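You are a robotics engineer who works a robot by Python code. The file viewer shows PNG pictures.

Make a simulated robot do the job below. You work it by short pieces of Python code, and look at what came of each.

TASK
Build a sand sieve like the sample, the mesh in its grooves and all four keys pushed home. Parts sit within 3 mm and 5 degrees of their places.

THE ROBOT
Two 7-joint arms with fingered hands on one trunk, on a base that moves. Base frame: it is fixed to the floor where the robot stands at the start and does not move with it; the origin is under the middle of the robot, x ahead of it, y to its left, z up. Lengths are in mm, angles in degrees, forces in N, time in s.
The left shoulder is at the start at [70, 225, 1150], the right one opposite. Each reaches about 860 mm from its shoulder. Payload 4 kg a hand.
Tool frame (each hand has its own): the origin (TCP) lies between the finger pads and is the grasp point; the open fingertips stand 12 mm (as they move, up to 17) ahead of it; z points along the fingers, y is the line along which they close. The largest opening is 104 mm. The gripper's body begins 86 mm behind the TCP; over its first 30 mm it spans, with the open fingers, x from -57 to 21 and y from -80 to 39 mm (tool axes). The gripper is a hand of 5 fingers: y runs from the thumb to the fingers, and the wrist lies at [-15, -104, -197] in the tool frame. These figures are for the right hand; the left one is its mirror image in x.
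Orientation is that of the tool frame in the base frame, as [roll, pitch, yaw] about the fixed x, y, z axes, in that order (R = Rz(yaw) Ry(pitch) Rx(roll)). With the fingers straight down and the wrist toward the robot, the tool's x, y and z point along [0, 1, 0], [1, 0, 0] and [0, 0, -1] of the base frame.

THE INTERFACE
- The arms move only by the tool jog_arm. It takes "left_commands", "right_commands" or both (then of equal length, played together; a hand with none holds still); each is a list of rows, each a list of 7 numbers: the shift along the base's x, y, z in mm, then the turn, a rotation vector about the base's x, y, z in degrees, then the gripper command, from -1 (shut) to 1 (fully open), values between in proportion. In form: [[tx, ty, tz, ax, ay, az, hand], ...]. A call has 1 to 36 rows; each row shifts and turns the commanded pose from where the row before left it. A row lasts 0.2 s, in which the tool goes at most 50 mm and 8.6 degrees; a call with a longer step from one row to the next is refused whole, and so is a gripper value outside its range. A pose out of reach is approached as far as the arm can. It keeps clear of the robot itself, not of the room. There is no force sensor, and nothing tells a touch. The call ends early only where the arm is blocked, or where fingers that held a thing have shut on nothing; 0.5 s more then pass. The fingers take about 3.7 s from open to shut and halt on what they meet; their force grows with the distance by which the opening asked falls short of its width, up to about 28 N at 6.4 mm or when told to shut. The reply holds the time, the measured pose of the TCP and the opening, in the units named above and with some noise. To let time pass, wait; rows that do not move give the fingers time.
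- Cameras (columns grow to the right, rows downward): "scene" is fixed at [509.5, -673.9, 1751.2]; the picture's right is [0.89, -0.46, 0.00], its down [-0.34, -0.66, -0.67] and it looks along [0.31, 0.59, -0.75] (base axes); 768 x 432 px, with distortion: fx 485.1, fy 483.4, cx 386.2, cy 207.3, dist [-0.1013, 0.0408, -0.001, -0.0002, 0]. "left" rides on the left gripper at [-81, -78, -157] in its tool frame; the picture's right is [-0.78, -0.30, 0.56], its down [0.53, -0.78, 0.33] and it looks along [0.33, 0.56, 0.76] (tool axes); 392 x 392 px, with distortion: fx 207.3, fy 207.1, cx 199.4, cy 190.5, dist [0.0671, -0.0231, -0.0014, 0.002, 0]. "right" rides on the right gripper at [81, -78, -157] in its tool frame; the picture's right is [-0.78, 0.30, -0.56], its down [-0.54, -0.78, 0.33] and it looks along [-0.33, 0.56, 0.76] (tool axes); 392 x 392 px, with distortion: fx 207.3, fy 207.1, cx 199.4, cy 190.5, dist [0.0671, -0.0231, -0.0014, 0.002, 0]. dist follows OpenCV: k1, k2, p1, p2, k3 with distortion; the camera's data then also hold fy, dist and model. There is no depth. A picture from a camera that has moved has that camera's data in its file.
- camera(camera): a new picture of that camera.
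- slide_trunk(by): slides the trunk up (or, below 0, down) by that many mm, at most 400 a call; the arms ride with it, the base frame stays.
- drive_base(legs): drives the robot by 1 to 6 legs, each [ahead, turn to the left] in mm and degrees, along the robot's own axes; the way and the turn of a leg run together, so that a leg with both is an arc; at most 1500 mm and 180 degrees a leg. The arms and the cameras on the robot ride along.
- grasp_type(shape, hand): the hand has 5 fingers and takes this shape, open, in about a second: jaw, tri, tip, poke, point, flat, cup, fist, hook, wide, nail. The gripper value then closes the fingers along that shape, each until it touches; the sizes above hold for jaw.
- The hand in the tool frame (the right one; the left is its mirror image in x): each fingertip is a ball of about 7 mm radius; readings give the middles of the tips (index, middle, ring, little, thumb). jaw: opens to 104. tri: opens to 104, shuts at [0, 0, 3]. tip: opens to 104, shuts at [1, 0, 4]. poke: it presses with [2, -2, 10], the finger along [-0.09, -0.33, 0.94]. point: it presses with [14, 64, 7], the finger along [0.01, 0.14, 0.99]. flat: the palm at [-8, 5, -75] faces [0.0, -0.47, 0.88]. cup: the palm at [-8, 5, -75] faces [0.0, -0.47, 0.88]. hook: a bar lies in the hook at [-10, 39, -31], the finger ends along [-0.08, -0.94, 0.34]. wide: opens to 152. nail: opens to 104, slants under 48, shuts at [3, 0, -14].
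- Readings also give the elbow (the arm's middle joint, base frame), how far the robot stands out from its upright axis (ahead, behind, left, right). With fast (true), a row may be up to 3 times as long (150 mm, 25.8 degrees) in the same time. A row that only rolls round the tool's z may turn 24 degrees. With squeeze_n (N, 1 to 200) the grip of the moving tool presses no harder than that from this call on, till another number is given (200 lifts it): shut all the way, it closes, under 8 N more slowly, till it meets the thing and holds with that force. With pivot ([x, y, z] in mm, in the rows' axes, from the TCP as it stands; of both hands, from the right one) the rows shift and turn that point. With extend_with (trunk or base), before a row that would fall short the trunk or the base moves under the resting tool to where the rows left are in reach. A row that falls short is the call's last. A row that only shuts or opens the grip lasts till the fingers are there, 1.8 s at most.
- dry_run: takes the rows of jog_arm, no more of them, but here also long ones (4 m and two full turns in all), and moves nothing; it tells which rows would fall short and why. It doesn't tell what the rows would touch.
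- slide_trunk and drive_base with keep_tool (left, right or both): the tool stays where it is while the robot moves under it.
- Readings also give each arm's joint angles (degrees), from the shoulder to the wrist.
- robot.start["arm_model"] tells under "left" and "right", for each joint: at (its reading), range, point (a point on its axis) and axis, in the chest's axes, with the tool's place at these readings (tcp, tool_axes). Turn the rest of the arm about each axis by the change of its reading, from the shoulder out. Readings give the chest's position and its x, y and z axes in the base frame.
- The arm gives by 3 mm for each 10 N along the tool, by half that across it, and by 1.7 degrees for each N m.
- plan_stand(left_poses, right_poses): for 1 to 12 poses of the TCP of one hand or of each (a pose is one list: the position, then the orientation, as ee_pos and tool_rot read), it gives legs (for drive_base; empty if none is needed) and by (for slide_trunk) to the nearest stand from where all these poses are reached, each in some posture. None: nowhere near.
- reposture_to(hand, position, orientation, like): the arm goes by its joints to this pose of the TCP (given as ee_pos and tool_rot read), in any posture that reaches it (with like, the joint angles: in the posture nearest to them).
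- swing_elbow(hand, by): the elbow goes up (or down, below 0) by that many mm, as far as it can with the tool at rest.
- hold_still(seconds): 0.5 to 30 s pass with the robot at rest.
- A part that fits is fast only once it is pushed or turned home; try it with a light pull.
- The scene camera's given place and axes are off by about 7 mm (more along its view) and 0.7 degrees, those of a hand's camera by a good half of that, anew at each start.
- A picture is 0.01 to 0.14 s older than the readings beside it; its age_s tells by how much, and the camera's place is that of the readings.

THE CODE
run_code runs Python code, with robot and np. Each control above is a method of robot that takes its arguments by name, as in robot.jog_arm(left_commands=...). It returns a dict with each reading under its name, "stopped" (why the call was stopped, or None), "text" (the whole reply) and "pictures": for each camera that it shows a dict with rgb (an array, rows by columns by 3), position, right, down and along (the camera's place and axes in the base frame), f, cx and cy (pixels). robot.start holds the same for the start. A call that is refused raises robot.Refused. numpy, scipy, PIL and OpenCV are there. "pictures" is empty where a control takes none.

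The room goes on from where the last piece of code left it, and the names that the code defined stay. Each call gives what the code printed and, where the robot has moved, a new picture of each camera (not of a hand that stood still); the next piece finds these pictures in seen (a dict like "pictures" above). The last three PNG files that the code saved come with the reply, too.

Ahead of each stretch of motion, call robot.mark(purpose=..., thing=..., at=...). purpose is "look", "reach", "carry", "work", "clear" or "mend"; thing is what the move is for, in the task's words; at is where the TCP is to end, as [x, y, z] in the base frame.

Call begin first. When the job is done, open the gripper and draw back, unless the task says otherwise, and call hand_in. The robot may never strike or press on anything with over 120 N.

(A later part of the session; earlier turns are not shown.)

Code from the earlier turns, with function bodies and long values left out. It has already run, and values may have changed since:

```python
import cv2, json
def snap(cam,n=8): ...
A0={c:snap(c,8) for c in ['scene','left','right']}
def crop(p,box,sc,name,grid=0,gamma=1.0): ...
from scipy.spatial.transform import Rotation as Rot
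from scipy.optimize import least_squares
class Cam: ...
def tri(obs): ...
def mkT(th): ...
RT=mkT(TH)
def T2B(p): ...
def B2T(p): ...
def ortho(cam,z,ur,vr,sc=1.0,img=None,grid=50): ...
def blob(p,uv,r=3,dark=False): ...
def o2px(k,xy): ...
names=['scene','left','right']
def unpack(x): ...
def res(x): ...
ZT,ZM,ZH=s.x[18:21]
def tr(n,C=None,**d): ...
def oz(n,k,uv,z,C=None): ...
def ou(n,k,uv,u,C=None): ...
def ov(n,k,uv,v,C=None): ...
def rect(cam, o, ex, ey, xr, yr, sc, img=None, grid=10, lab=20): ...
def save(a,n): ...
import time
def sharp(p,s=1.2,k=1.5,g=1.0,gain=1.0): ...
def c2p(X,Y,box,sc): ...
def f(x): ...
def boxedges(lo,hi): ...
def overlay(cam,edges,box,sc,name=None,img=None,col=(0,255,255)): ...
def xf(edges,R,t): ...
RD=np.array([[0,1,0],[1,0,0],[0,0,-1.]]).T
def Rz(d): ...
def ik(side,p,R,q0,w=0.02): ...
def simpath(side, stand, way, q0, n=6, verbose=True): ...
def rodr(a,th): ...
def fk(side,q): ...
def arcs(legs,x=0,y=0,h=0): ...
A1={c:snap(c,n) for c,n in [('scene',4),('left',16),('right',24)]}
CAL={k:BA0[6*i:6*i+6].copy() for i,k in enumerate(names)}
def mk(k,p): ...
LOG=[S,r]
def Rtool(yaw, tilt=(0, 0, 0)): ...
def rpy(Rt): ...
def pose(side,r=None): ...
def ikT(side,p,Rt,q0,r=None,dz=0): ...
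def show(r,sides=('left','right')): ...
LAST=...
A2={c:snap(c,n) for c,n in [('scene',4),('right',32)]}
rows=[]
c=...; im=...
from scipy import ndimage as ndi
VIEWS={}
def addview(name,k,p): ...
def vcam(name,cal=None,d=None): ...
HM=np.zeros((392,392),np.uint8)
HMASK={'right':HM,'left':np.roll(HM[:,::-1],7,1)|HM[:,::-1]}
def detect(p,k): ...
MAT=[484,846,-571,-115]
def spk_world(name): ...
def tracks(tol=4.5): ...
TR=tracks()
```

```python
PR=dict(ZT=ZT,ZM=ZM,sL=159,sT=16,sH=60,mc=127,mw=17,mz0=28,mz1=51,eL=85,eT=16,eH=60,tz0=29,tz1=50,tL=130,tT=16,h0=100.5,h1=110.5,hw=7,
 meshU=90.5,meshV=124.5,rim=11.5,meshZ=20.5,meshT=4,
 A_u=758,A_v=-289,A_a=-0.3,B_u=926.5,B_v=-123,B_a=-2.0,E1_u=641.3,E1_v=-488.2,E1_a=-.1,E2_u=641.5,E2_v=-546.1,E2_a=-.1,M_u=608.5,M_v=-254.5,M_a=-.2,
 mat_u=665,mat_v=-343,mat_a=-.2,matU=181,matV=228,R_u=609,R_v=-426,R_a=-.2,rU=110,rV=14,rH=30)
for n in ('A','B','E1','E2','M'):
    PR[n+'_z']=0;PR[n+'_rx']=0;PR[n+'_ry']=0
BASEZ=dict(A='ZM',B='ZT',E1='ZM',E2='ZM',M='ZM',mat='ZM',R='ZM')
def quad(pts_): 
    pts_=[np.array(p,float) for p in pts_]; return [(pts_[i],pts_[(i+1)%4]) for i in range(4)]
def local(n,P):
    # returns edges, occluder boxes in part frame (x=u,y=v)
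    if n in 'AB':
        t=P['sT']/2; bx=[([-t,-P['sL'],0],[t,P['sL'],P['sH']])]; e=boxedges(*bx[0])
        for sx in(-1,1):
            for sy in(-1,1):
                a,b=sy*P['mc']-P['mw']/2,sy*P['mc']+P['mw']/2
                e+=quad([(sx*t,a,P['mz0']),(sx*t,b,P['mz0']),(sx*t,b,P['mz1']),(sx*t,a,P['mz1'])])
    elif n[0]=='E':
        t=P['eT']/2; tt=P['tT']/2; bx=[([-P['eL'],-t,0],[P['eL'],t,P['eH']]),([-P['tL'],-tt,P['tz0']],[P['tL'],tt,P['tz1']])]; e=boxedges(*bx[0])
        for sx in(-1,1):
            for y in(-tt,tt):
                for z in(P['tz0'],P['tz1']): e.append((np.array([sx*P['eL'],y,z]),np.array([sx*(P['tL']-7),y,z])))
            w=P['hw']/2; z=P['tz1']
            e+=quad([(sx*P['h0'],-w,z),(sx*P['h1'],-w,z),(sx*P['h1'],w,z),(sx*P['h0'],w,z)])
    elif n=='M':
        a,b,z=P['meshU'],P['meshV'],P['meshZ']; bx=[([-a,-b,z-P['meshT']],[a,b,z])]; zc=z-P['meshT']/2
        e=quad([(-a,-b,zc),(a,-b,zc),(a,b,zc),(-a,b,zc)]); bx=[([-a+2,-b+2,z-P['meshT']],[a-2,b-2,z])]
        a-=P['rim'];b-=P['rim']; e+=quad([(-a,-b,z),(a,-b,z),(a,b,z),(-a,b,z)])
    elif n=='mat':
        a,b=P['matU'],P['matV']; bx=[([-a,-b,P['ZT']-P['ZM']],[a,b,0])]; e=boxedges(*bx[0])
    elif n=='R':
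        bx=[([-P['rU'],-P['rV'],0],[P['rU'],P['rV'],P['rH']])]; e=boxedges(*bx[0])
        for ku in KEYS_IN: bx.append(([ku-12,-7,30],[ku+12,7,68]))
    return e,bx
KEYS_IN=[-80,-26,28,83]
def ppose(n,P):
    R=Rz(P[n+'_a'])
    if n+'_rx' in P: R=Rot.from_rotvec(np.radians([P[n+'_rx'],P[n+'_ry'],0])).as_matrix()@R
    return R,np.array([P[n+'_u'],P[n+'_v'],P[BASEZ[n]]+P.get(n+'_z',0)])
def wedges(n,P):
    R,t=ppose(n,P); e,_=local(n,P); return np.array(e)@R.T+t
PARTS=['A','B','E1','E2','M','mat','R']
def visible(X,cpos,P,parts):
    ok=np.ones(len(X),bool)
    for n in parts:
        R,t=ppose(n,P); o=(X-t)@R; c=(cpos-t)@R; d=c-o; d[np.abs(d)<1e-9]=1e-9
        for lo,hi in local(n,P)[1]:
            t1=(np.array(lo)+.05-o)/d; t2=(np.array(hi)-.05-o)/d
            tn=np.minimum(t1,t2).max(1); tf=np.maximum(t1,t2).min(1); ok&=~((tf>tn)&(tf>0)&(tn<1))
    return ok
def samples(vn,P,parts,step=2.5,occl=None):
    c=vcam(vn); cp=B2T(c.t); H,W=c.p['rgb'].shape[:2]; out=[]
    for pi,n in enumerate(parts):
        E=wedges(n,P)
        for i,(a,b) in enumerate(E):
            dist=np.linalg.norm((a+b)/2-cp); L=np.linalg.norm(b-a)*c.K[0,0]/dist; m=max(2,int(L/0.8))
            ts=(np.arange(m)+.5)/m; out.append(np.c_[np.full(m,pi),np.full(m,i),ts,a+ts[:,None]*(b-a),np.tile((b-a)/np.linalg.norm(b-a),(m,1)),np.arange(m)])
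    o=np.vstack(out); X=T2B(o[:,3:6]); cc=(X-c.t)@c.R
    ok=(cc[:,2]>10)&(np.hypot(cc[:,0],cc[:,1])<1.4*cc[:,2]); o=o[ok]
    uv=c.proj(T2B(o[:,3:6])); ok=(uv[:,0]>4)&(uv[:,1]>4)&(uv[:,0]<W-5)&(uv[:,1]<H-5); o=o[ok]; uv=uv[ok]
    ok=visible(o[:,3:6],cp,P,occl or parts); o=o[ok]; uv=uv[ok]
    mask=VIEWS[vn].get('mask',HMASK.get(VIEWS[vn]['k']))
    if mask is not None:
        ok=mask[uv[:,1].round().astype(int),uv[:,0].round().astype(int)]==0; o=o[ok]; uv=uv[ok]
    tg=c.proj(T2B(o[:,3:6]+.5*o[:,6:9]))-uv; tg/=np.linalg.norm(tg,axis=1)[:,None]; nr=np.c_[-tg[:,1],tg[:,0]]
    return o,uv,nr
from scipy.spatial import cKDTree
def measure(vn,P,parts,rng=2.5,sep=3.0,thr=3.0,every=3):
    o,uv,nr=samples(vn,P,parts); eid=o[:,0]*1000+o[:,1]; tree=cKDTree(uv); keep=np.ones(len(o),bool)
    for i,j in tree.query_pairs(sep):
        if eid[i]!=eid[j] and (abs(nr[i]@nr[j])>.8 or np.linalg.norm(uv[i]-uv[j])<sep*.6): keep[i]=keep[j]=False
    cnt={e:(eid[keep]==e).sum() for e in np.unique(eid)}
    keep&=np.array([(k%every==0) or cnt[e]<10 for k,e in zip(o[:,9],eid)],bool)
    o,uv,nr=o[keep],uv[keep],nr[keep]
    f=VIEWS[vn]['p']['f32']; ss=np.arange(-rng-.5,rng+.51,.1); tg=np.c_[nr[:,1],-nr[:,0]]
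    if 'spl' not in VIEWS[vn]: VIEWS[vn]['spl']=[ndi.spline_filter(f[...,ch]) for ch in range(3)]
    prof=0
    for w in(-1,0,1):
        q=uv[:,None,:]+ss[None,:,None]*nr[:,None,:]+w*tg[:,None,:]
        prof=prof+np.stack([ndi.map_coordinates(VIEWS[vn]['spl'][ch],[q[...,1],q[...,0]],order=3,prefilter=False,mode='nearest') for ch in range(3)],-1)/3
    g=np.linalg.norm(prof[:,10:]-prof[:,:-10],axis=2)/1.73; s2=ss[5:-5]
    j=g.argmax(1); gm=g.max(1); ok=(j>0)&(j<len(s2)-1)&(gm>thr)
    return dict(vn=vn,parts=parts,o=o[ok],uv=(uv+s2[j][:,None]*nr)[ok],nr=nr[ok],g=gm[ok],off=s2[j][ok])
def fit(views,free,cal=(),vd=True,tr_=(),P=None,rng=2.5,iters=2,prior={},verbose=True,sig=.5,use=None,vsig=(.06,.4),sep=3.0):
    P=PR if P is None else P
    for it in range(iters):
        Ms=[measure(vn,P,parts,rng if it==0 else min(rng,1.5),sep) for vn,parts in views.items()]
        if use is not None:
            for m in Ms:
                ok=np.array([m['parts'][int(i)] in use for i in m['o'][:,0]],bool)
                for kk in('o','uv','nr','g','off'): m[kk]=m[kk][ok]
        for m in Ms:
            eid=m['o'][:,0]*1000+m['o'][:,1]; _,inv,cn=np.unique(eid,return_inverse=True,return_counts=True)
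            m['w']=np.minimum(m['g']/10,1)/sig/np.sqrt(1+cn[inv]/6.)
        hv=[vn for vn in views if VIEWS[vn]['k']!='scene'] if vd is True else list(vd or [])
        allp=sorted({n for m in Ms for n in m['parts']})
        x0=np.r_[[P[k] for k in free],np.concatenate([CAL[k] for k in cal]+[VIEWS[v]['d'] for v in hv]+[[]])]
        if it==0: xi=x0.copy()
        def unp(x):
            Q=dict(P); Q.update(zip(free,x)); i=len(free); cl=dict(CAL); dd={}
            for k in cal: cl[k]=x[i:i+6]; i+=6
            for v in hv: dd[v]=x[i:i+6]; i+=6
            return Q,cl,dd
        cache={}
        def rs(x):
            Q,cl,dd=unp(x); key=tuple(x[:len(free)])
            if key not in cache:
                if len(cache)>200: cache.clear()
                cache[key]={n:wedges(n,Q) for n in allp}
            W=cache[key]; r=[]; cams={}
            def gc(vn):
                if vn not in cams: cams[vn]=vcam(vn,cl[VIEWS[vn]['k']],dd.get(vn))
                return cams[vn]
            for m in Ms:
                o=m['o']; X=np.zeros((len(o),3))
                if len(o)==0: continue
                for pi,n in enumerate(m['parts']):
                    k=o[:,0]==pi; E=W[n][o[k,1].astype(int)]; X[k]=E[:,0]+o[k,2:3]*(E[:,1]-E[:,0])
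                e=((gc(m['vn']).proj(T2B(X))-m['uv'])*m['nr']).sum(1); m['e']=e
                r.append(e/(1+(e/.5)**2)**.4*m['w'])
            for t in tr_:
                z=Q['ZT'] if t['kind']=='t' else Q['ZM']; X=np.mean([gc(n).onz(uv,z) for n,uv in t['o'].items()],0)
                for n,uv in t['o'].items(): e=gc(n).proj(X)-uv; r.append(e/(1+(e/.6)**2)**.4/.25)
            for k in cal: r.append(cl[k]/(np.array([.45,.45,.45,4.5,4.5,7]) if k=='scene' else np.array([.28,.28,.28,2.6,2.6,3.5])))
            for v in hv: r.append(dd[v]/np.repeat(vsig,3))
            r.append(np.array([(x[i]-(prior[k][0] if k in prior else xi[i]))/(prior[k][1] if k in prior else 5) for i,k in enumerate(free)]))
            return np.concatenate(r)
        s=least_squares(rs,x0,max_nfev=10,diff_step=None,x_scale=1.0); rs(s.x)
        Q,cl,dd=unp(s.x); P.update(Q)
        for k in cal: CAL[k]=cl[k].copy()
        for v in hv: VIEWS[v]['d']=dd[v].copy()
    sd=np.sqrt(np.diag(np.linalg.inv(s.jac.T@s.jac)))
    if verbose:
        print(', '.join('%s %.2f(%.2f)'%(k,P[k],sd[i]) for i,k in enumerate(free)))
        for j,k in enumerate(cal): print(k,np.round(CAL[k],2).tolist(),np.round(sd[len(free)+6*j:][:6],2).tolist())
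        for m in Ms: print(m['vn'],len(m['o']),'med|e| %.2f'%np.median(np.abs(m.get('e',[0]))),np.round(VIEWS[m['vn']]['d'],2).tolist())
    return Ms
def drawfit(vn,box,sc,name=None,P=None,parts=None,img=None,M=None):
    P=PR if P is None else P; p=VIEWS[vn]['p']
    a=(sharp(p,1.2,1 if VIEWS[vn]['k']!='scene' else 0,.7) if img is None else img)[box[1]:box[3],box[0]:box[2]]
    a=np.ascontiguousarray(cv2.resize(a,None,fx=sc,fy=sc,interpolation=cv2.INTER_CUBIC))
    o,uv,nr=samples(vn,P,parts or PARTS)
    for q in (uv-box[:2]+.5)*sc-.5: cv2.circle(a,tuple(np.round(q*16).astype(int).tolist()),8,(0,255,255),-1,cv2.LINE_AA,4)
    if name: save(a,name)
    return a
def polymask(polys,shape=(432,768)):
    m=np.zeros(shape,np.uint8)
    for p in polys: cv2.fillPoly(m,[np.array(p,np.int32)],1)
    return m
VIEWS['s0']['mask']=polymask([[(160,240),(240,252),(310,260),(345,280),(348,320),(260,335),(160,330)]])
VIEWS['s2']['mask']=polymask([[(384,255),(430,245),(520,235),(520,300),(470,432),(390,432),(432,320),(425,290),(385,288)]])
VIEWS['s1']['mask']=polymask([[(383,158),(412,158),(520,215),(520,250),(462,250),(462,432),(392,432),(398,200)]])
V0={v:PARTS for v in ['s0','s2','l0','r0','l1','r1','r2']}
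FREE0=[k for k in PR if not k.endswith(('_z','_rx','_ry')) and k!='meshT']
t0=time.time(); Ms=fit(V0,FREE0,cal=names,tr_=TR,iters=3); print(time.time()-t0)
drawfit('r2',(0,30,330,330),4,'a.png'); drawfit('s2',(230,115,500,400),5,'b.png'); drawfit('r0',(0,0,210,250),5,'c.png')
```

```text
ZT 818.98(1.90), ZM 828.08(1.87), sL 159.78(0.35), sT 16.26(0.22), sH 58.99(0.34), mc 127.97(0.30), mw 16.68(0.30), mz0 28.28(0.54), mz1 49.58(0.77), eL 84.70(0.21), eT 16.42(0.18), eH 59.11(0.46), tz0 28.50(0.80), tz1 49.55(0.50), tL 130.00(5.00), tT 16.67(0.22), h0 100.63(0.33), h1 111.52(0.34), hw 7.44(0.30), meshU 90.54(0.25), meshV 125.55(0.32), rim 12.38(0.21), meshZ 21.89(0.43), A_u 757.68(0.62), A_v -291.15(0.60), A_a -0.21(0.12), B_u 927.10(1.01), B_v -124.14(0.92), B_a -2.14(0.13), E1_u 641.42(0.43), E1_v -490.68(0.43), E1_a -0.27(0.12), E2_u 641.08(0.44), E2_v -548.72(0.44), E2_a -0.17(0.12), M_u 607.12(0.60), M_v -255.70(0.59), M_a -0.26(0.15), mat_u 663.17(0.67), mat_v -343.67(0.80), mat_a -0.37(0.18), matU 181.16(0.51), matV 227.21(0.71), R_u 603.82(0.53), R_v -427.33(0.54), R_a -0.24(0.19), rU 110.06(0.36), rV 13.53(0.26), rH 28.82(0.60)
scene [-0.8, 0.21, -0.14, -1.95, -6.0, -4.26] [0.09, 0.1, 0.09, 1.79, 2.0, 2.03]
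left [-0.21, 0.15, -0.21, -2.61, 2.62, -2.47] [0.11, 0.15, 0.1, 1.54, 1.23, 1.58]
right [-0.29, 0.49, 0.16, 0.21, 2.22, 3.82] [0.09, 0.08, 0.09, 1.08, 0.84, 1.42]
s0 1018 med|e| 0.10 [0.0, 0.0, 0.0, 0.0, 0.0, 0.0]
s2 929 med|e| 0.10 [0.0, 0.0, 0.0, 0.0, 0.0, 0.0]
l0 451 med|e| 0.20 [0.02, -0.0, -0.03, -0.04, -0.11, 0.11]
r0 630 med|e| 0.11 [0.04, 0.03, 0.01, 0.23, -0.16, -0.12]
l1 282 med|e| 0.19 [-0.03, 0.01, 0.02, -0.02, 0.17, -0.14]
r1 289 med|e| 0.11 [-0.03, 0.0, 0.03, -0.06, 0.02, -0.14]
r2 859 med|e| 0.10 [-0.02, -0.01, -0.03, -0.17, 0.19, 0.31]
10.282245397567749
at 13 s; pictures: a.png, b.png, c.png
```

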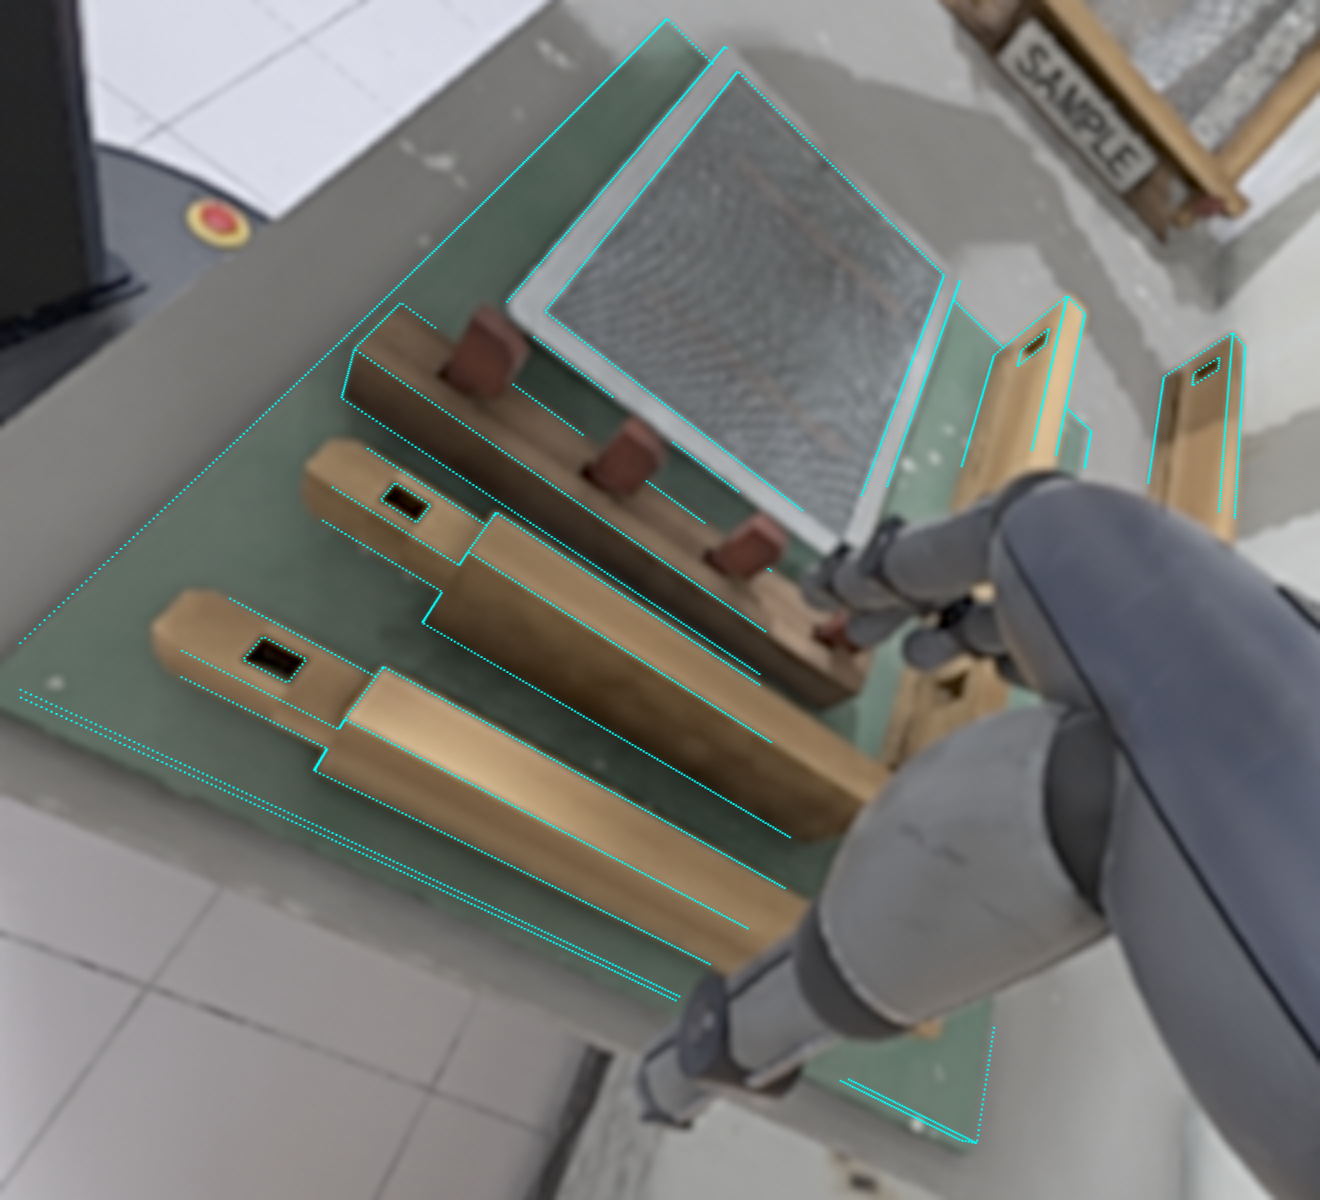

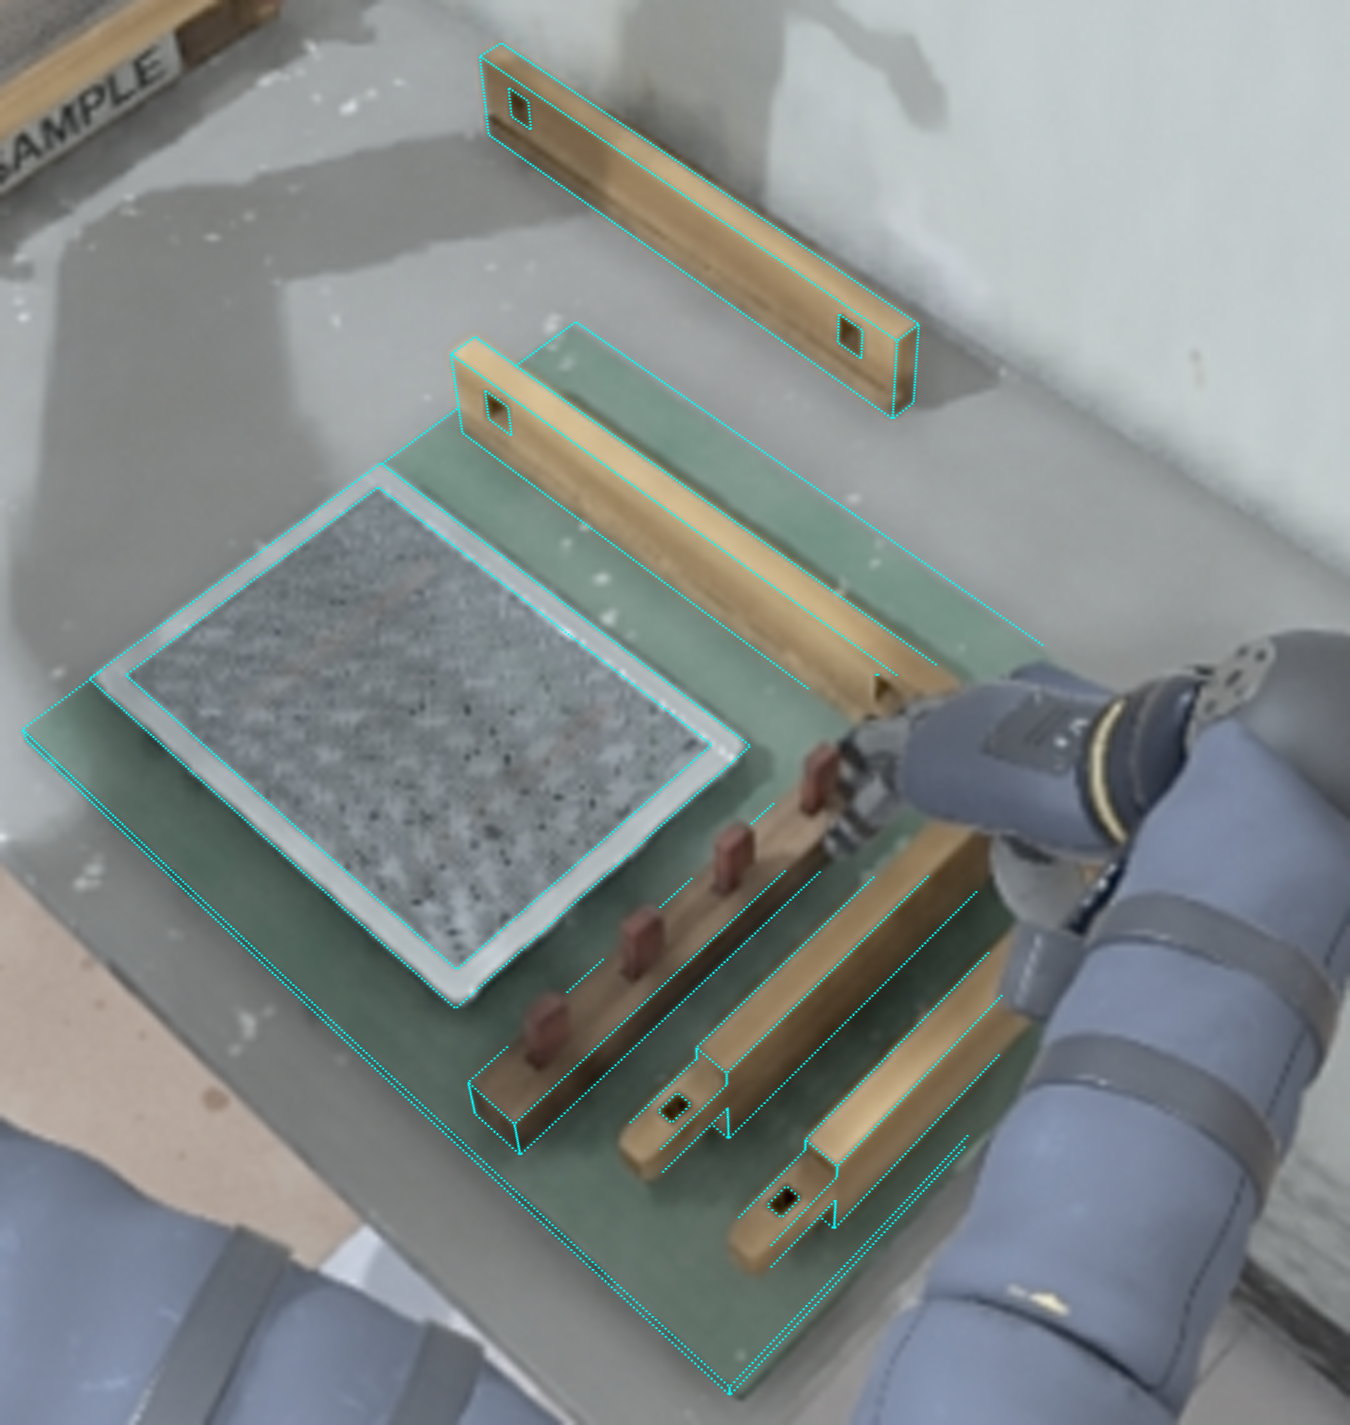

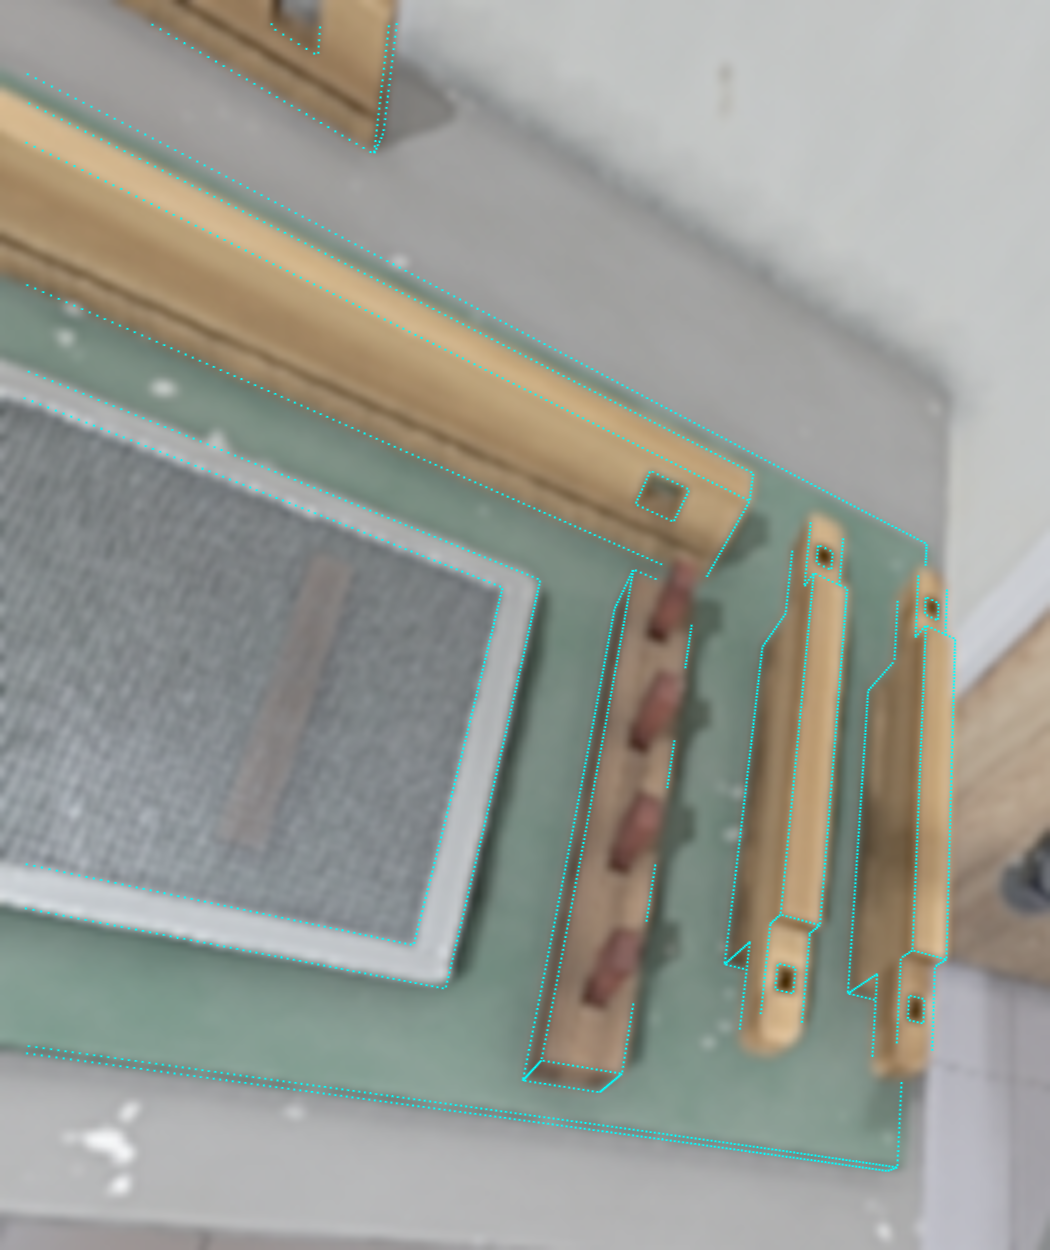

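```python
PR['matV']=229.5;PR['mat_v']=-346
TR=tracks()
Ms=fit(V0,FREE0,cal=names,tr_=TR,iters=3)
def plot(curves,name,xr,w=1200,h=200):
    a=np.full((h*len(curves),w,3),255,np.uint8)
    for i,(lab,x,y) in enumerate(curves):
        for g in range(int(xr[0]),int(xr[1])+1):
            X=int((g-xr[0])/(xr[1]-xr[0])*w)
            if g%5==0: cv2.line(a,(X,i*h),(X,i*h+h),(170,170,170),1); cv2.putText(a,str(g),(X+2,i*h+h-3),0,.4,(0,0,0),1)
            else: cv2.line(a,(X,i*h),(X,i*h+h),(235,235,235),1)
        yy=(y-y.min())/(np.ptp(y)+1e-9); cv2.polylines(a,[np.c_[(x-xr[0])/(xr[1]-xr[0])*w,i*h+h-15-yy*(h-30)].astype(np.int32)],False,(200,0,0),2)
        cv2.putText(a,'%s %.0f..%.0f'%(lab,y.min(),y.max()),(5,i*h+14),0,.5,(0,0,200),1)
    save(a,name)
def samp(vn,X,ch=0):
    if 'spl' not in VIEWS[vn]: VIEWS[vn]['spl']=[ndi.spline_filter(VIEWS[vn]['p']['f32'][...,c_]) for c_ in range(3)]
    uv=vcam(vn).proj(T2B(X.reshape(-1,3))); return ndi.map_coordinates(VIEWS[vn]['spl'][ch],[uv[:,1],uv[:,0]],order=3,prefilter=False,mode='nearest').reshape(X.shape[:-1])
zs=np.arange(-10,40,.2); cv=[]
for vn,n,yr in [('r0','B',(-150,-95)),('r0','A',(-100,80)),('l0','B',(-110,40)),('l0','B',(80,115)),('s0','B',(-110,40)),('s0','B',(85,115)),('s0','A',(-110,40))]:
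    R,t=ppose(n,PR); Y,Z=np.meshgrid(np.linspace(*yr,150),zs); X=np.stack([np.full_like(Y,-8),Y,Z],-1)@R.T+t
    cp=(B2T(vcam(vn).t)-t)@R
    cv.append(('%s %s elev %.0f'%(vn,n,np.degrees(np.arctan2(cp[2]-17,-cp[0]-8))),zs,samp(vn,X).mean(1)))
plot(cv,'a.png',(-10,40),h=170)
```

```text
ZT 818.26(1.90), ZM 827.48(1.87), sL 159.74(0.35), sT 16.31(0.22), sH 58.83(0.33), mc 127.94(0.30), mw 16.67(0.30), mz0 28.18(0.54), mz1 49.37(0.77), eL 84.74(0.21), eT 16.44(0.17), eH 59.06(0.46), tz0 28.26(0.80), tz1 49.50(0.50), tL 130.00(5.00), tT 16.65(0.21), h0 100.63(0.33), h1 111.54(0.34), hw 7.45(0.30), meshU 90.52(0.25), meshV 125.56(0.32), rim 12.40(0.21), meshZ 21.53(0.43), A_u 757.65(0.62), A_v -291.22(0.60), A_a -0.21(0.12), B_u 927.05(1.01), B_v -124.16(0.92), B_a -2.12(0.13), E1_u 641.39(0.43), E1_v -490.67(0.43), E1_a -0.28(0.12), E2_u 641.01(0.44), E2_v -548.73(0.44), E2_a -0.20(0.12), M_u 607.22(0.60), M_v -255.68(0.60), M_a -0.27(0.15), mat_u 662.21(0.67), mat_v -347.10(0.81), mat_a -0.15(0.16), matU 179.52(0.52), matV 230.15(0.77), R_u 603.73(0.54), R_v -427.38(0.53), R_a -0.26(0.19), rU 110.00(0.36), rV 13.51(0.25), rH 28.69(0.59)
scene [-0.81, 0.2, -0.14, -1.98, -5.73, -3.48] [0.09, 0.1, 0.08, 1.77, 1.99, 2.01]
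left [-0.27, 0.15, -0.23, -2.13, 2.53, -1.96] [0.11, 0.15, 0.1, 1.54, 1.23, 1.58]
right [-0.37, 0.45, 0.16, 0.06, 2.01, 4.3] [0.09, 0.08, 0.09, 1.08, 0.82, 1.42]
s0 1018 med|e| 0.10 [0.0, 0.0, 0.0, 0.0, 0.0, 0.0]
s2 933 med|e| 0.10 [0.0, 0.0, 0.0, 0.0, 0.0, 0.0]
l0 449 med|e| 0.12 [0.02, 0.0, -0.02, -0.02, -0.11, 0.11]
r0 631 med|e| 0.10 [0.05, 0.03, 0.01, 0.25, -0.17, -0.16]
l1 260 med|e| 0.13 [-0.03, 0.0, 0.01, -0.03, 0.17, -0.13]
r1 353 med|e| 0.10 [-0.02, 0.01, 0.02, -0.03, 0.04, -0.09]
r2 869 med|e| 0.10 [-0.04, -0.02, -0.02, -0.22, 0.18, 0.3]
at 13 s; pictures: a.png
```

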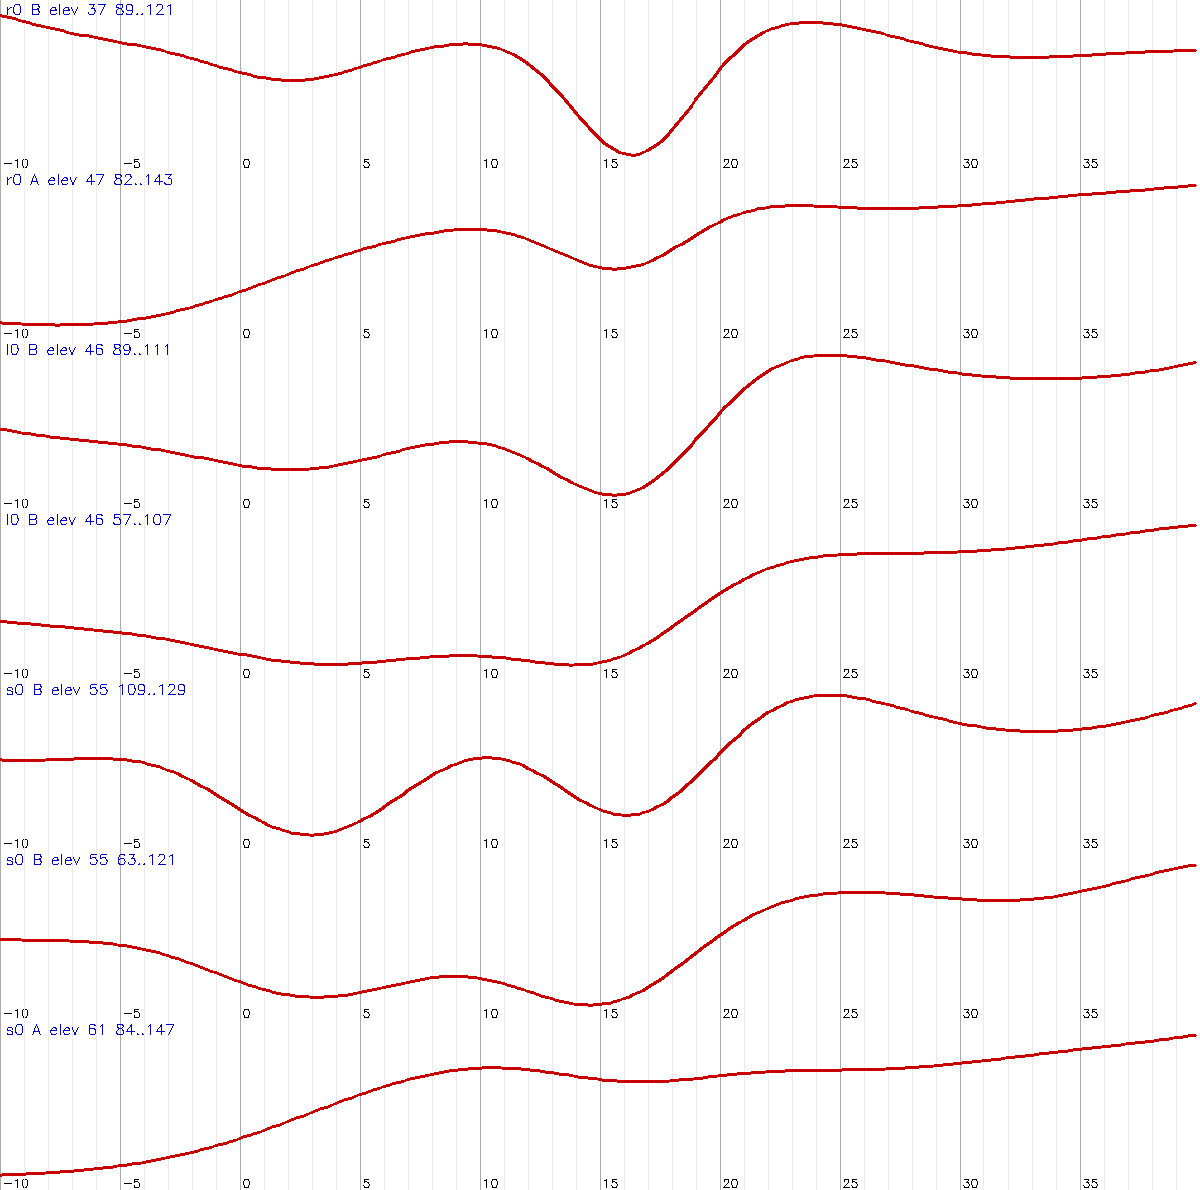

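```python
# camera-to-tool transforms from the readings so far
def camR(p):
    R=np.array([p['right'],p['down'],p['along']],float).T; u,_,vt=np.linalg.svd(R); return u@vt
def esttc():
    out={}
    for s_ in('left','right'):
        ts=[];Rs=[]
        for r in LOG:
            if s_ in r.get('pictures',{}):
                p=r['pictures'][s_]; Rt=Rot.from_euler('xyz',r[s_+'_tool_rot'],degrees=True).as_matrix()
                Rs.append(Rt.T@camR(p)); ts.append(Rt.T@(p['position']-np.array(r[s_+'_ee_pos'])))
        out[s_]=(Rot.from_matrix(Rs).mean().as_matrix(),np.mean(ts,0),np.std(ts,0),len(ts))
    return out
tc=esttc(); print({k:v[1:] for k,v in tc.items()})
TC={'right':(tc['right'][0],np.array([81,-78,-157.])),'left':(tc['left'][0],np.array([-81,-78,-157.]))}
def tcp_from(side,p):
    R=camR(p)@TC[side][0].T; return B2T(p['position']-R@TC[side][1]),RT.T@R
def tcp(side): return tcp_from(side,robot.camera(camera=side)['pictures'][side])
def yt(R):
    yaw=np.degrees(np.arctan2(R[1,1],R[0,1])); return round(float(yaw),2),np.round(np.degrees(Rot.from_matrix(R@(Rz(yaw)@RD).T).as_rotvec()),2).tolist()
GR={'left':1.0,'right':1.0}
def gw(w): return float(np.clip(w/52.-1,-1,1))
def rows_for(side,segs,start=None):
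    # segs: list of (pos or None, R or None, width or None, nrows[, 'lin'])
    p,R=start or tcp(side); g=GR[side]; rows=[]
    for sg in segs:
        p1=p if sg[0] is None else np.array(sg[0],float); R1=R if sg[1] is None else sg[1]; n=sg[3]
        if sg[2] is not None: g=gw(sg[2])
        w=np.ones(n) if len(sg)>4 or n<4 else np.minimum(np.minimum(np.arange(n)+1,n-np.arange(n)),2.5); w=w/w.sum()
        rv=np.degrees(Rot.from_matrix(R1@R.T).as_rotvec())
        for a in w: rows.append([float(x) for x in np.r_[T2B((p1-p)*a),T2B(rv*a),g]])
        p,R=p1,R1
    return rows,p
def go(purpose,thing,left=None,right=None,dry=False,main=None,**kw):
    global LAST
    cm={};end={}
    for s_,sg in(('left',left),('right',right)):
        if sg is not None: cm[s_],end[s_]=rows_for(s_,sg)
    n=max(len(v) for v in cm.values())
    for v in cm.values():
        while len(v)<n: v.append([0.]*6+[v[-1][6]])
    args={s_+'_commands':v for s_,v in cm.items()}
    if dry: print(robot.dry_run(**args)['text']); return
    robot.mark(purpose=purpose,thing=thing,at=T2B(end[main or list(end)[-1]]).tolist())
    r=robot.jog_arm(**args,**kw); LAST=r; LOG.append(r)
    print('t',r['time_s'],'stopped',r['stopped'],'|',[l for l in r['text'].split('\n') if ':' not in l or l.split(':')[0] not in r][:4])
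    for s_ in cm:
        GR[s_]=cm[s_][-1][6]; p,R=tcp(s_); print(s_,np.round(p,2).tolist(),'err',np.round(p-end[s_],2).tolist(),yt(R),'w',r[s_+'_width'],'q',r[s_+'_joint angles'],'elb',B2T(r[s_+'_elbow']))
    return r
mv=dict(left=[([757.6,-283,918],Rtool(-.2),34,14)],right=[([634,-490.5,918],Rtool(89.75),32,14)])
go('reach','end rail and long side',dry=True,**mv)
```

```text
{'left': (array([ -82.1,  -78.8, -157.4]), array([0., 0., 0.]), 1), 'right': (array([  79.5,  -79.3, -155.9]), array([0., 0., 0.]), 1)}
every row is in reach
left fingertips at the last pose, as now bent (base frame): [[864.0, 14.0, 914.0], [859.0, 30.0, 914.0], [854.0, 46.0, 918.0], [846.0, 59.0, 937.0], [752.0, -21.0, 916.0]]
right fingertips at the last pose, as now bent (base frame): [[740.0, -186.0, 914.0], [756.0, -179.0, 913.0], [772.0, -174.0, 917.0], [786.0, -170.0, 936.0], [786.0, -294.0, 914.0]]
at 13 s; pictures: scene
```

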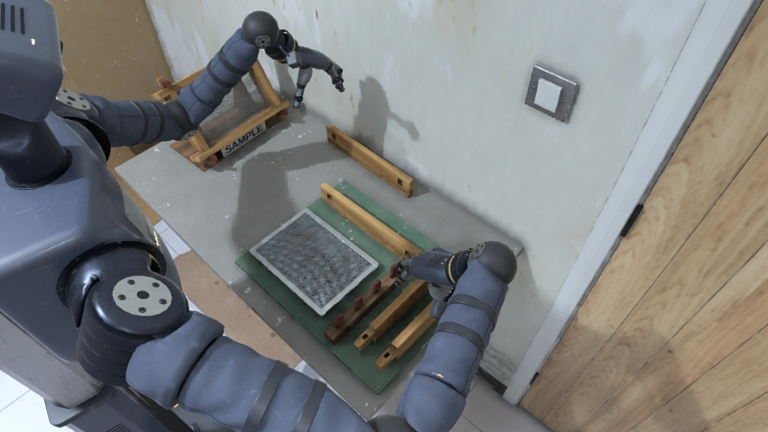

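```python
LOG[1]['pictures']={k:A1[k] for k in('left','right')}; LOG[3]['pictures']={'right':A2['right'],'left':robot.camera(camera='left')['pictures']['left']}
def updtc():
    tc=esttc()
    Mx=np.diag([-1,1,1.]); Rr=Rot.from_matrix([tc['right'][0],Mx@tc['left'][0]@Mx]).mean([tc['right'][3],tc['left'][3]]).as_matrix()
    TC['right']=(Rr,TC['right'][1]); TC['left']=(Mx@Rr@Mx,TC['left'][1]); return {k:v[1:] for k,v in tc.items()}
print(updtc())
r=go('reach','end rail and long side',**mv)
print(updtc()); print(r['left_fingertips'],r['right_fingertips'])
NV=3
def look(cams=('scene','left','right'),n=16):
    global NV
    out=[]
    for k in cams:
        addview(k[0]+str(NV),k,snap(k,3 if k=='scene' else n)); out.append(k[0]+str(NV))
    NV+=1; print(out); return out
look()
```

```text
{'left': (array([ -82.1,  -78.7, -157. ]), array([0. , 0.1, 0.3]), 3), 'right': (array([  80.2,  -78.4, -157.4]), array([0.9, 1.1, 1.1]), 3)}
t 16.6 stopped None | []
left [759.35, -281.98, 918.16] err [1.75, 1.02, 0.16] (-0.08, [0.19, 0.08, -0.0]) w 34.5 q [37.3, 8.2, -50.4, 97.3, 1.3, -97.3, 60.0] elb [ 540.7    3.5 1005.4]
right [634.09, -489.71, 917.48] err [0.09, 0.79, -0.52] (89.82, [-0.1, -0.15, 0.0]) w 32.1 q [52.2, 51.3, -62.5, 93.0, 102.1, -73.6, -71.3] elb [ 358.7 -706.1 1133.5]
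{'left': (array([ -82.1,  -78.7, -157. ]), array([0. , 0.1, 0.3]), 3), 'right': (array([  80.2,  -78.4, -157.4]), array([0.9, 1.1, 1.1]), 3)}
[[-5.6, 23.9, 3.9], [10.8, 23.3, 3.1], [26.8, 25.2, 0.3], [42.8, 26.6, -12.0], [-0.7, -25.0, 3.0]] [[6.2, 23.2, 4.3], [-10.4, 22.2, 3.6], [-27.0, 23.8, -0.4], [-41.9, 25.8, -12.4], [0.2, -24.0, 3.4]]
['s3', 'l3', 'r3']
at 17 s; pictures: scene, right, left
```

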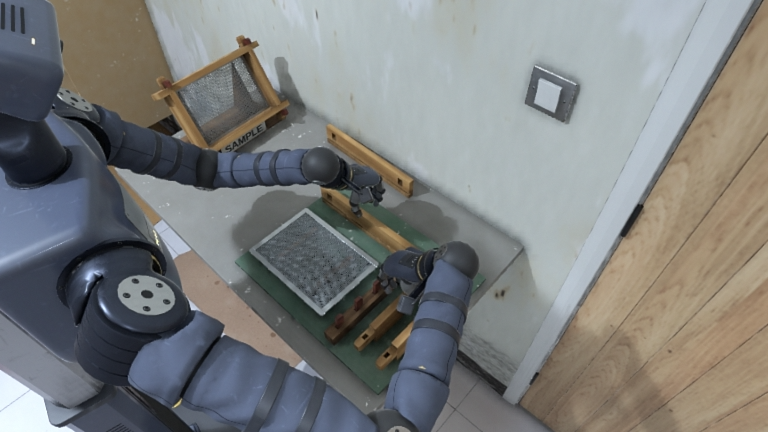

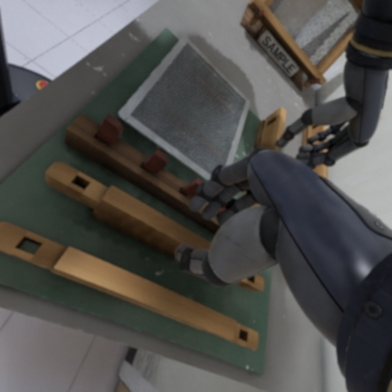

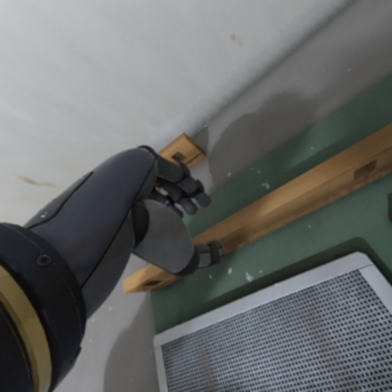

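```python
HM2=polymask([[(183,195),(215,160),(255,143),(300,155),(392,215),(392,392),(335,392),(330,350),(276,275),(235,290),(200,285),(168,262),(172,240),(190,230)]],(392,392))
for v in VIEWS.values():
    if v['k']!='scene' and 'mask' not in v: v['mask']=HMASK[v['k']]
HMASK={'right':HM2,'left':np.roll(HM2[:,::-1],7,1)|HM2[:,::-1]}
VIEWS['l3']['mask']=HMASK['left']; VIEWS['r3']['mask']=HM2|polymask([[(272,140),(335,85),(345,0),(392,0),(392,170),(300,172)]],(392,392))
V0.update(l3=PARTS,r3=PARTS); ZT,ZM=PR['ZT'],PR['ZM']; MAT=[483,841,-577,-117]
TR=tracks(3.5); print(len(TR))
Ms=fit(V0,FREE0,cal=names,tr_=TR,iters=3)
drawfit('l3',(100,100,392,392),4,'a.png'); drawfit('r3',(0,20,330,392),4,'b.png')
crop(sharp(VIEWS['s3']['p'],1,0,.7),(145,25,300,180),8,'c.png')
```

```text
20
ZT 818.63(1.81), ZM 827.78(1.80), sL 159.73(0.26), sT 16.18(0.17), sH 59.06(0.26), mc 127.91(0.22), mw 16.74(0.23), mz0 28.27(0.45), mz1 49.72(0.44), eL 84.72(0.18), eT 16.37(0.13), eH 59.14(0.37), tz0 28.23(0.65), tz1 49.73(0.38), tL 130.00(5.00), tT 16.58(0.15), h0 100.41(0.25), h1 111.60(0.25), hw 7.70(0.20), meshU 90.42(0.18), meshV 125.43(0.22), rim 12.25(0.14), meshZ 21.57(0.31), A_u 756.65(0.49), A_v -290.82(0.46), A_a 0.01(0.09), B_u 925.34(0.77), B_v -123.30(0.68), B_a -1.88(0.11), E1_u 641.36(0.35), E1_v -490.60(0.35), E1_a -0.07(0.09), E2_u 641.27(0.36), E2_v -548.67(0.36), E2_a -0.06(0.09), M_u 606.42(0.47), M_v -255.88(0.45), M_a -0.05(0.10), mat_u 661.51(0.48), mat_v -346.27(0.49), mat_a -0.01(0.11), matU 179.39(0.35), matV 229.20(0.43), R_u 603.33(0.43), R_v -427.49(0.42), R_a -0.12(0.16), rU 109.73(0.28), rV 13.49(0.20), rH 28.80(0.45)
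scene [-0.84, 0.04, -0.3, 0.22, -6.34, -3.37] [0.07, 0.08, 0.07, 1.53, 1.78, 1.77]
left [-0.3, 0.07, -0.43, -0.89, 4.13, -4.05] [0.09, 0.09, 0.08, 1.13, 0.82, 1.43]
right [-0.22, 0.41, 0.05, 0.23, 2.66, 4.62] [0.07, 0.06, 0.07, 1.03, 0.72, 1.38]
s0 1015 med|e| 0.10 [0.0, 0.0, 0.0, 0.0, 0.0, 0.0]
s2 932 med|e| 0.11 [0.0, 0.0, 0.0, 0.0, 0.0, 0.0]
l0 448 med|e| 0.10 [0.03, 0.01, -0.02, 0.02, -0.25, 0.37]
r0 631 med|e| 0.11 [0.03, 0.06, -0.02, 0.46, -0.1, -0.16]
l1 280 med|e| 0.13 [-0.04, -0.07, 0.01, -0.41, 0.16, 0.13]
r1 345 med|e| 0.11 [0.0, -0.04, 0.01, -0.16, -0.11, -0.37]
r2 861 med|e| 0.10 [-0.03, -0.02, -0.04, -0.12, 0.05, 0.29]
l3 522 med|e| 0.11 [-0.01, 0.06, -0.01, 0.36, 0.18, -0.56]
r3 1032 med|e| 0.15 [-0.01, 0.02, 0.05, -0.18, 0.23, 0.3]
at 17 s; pictures: a.png, b.png, c.png
```

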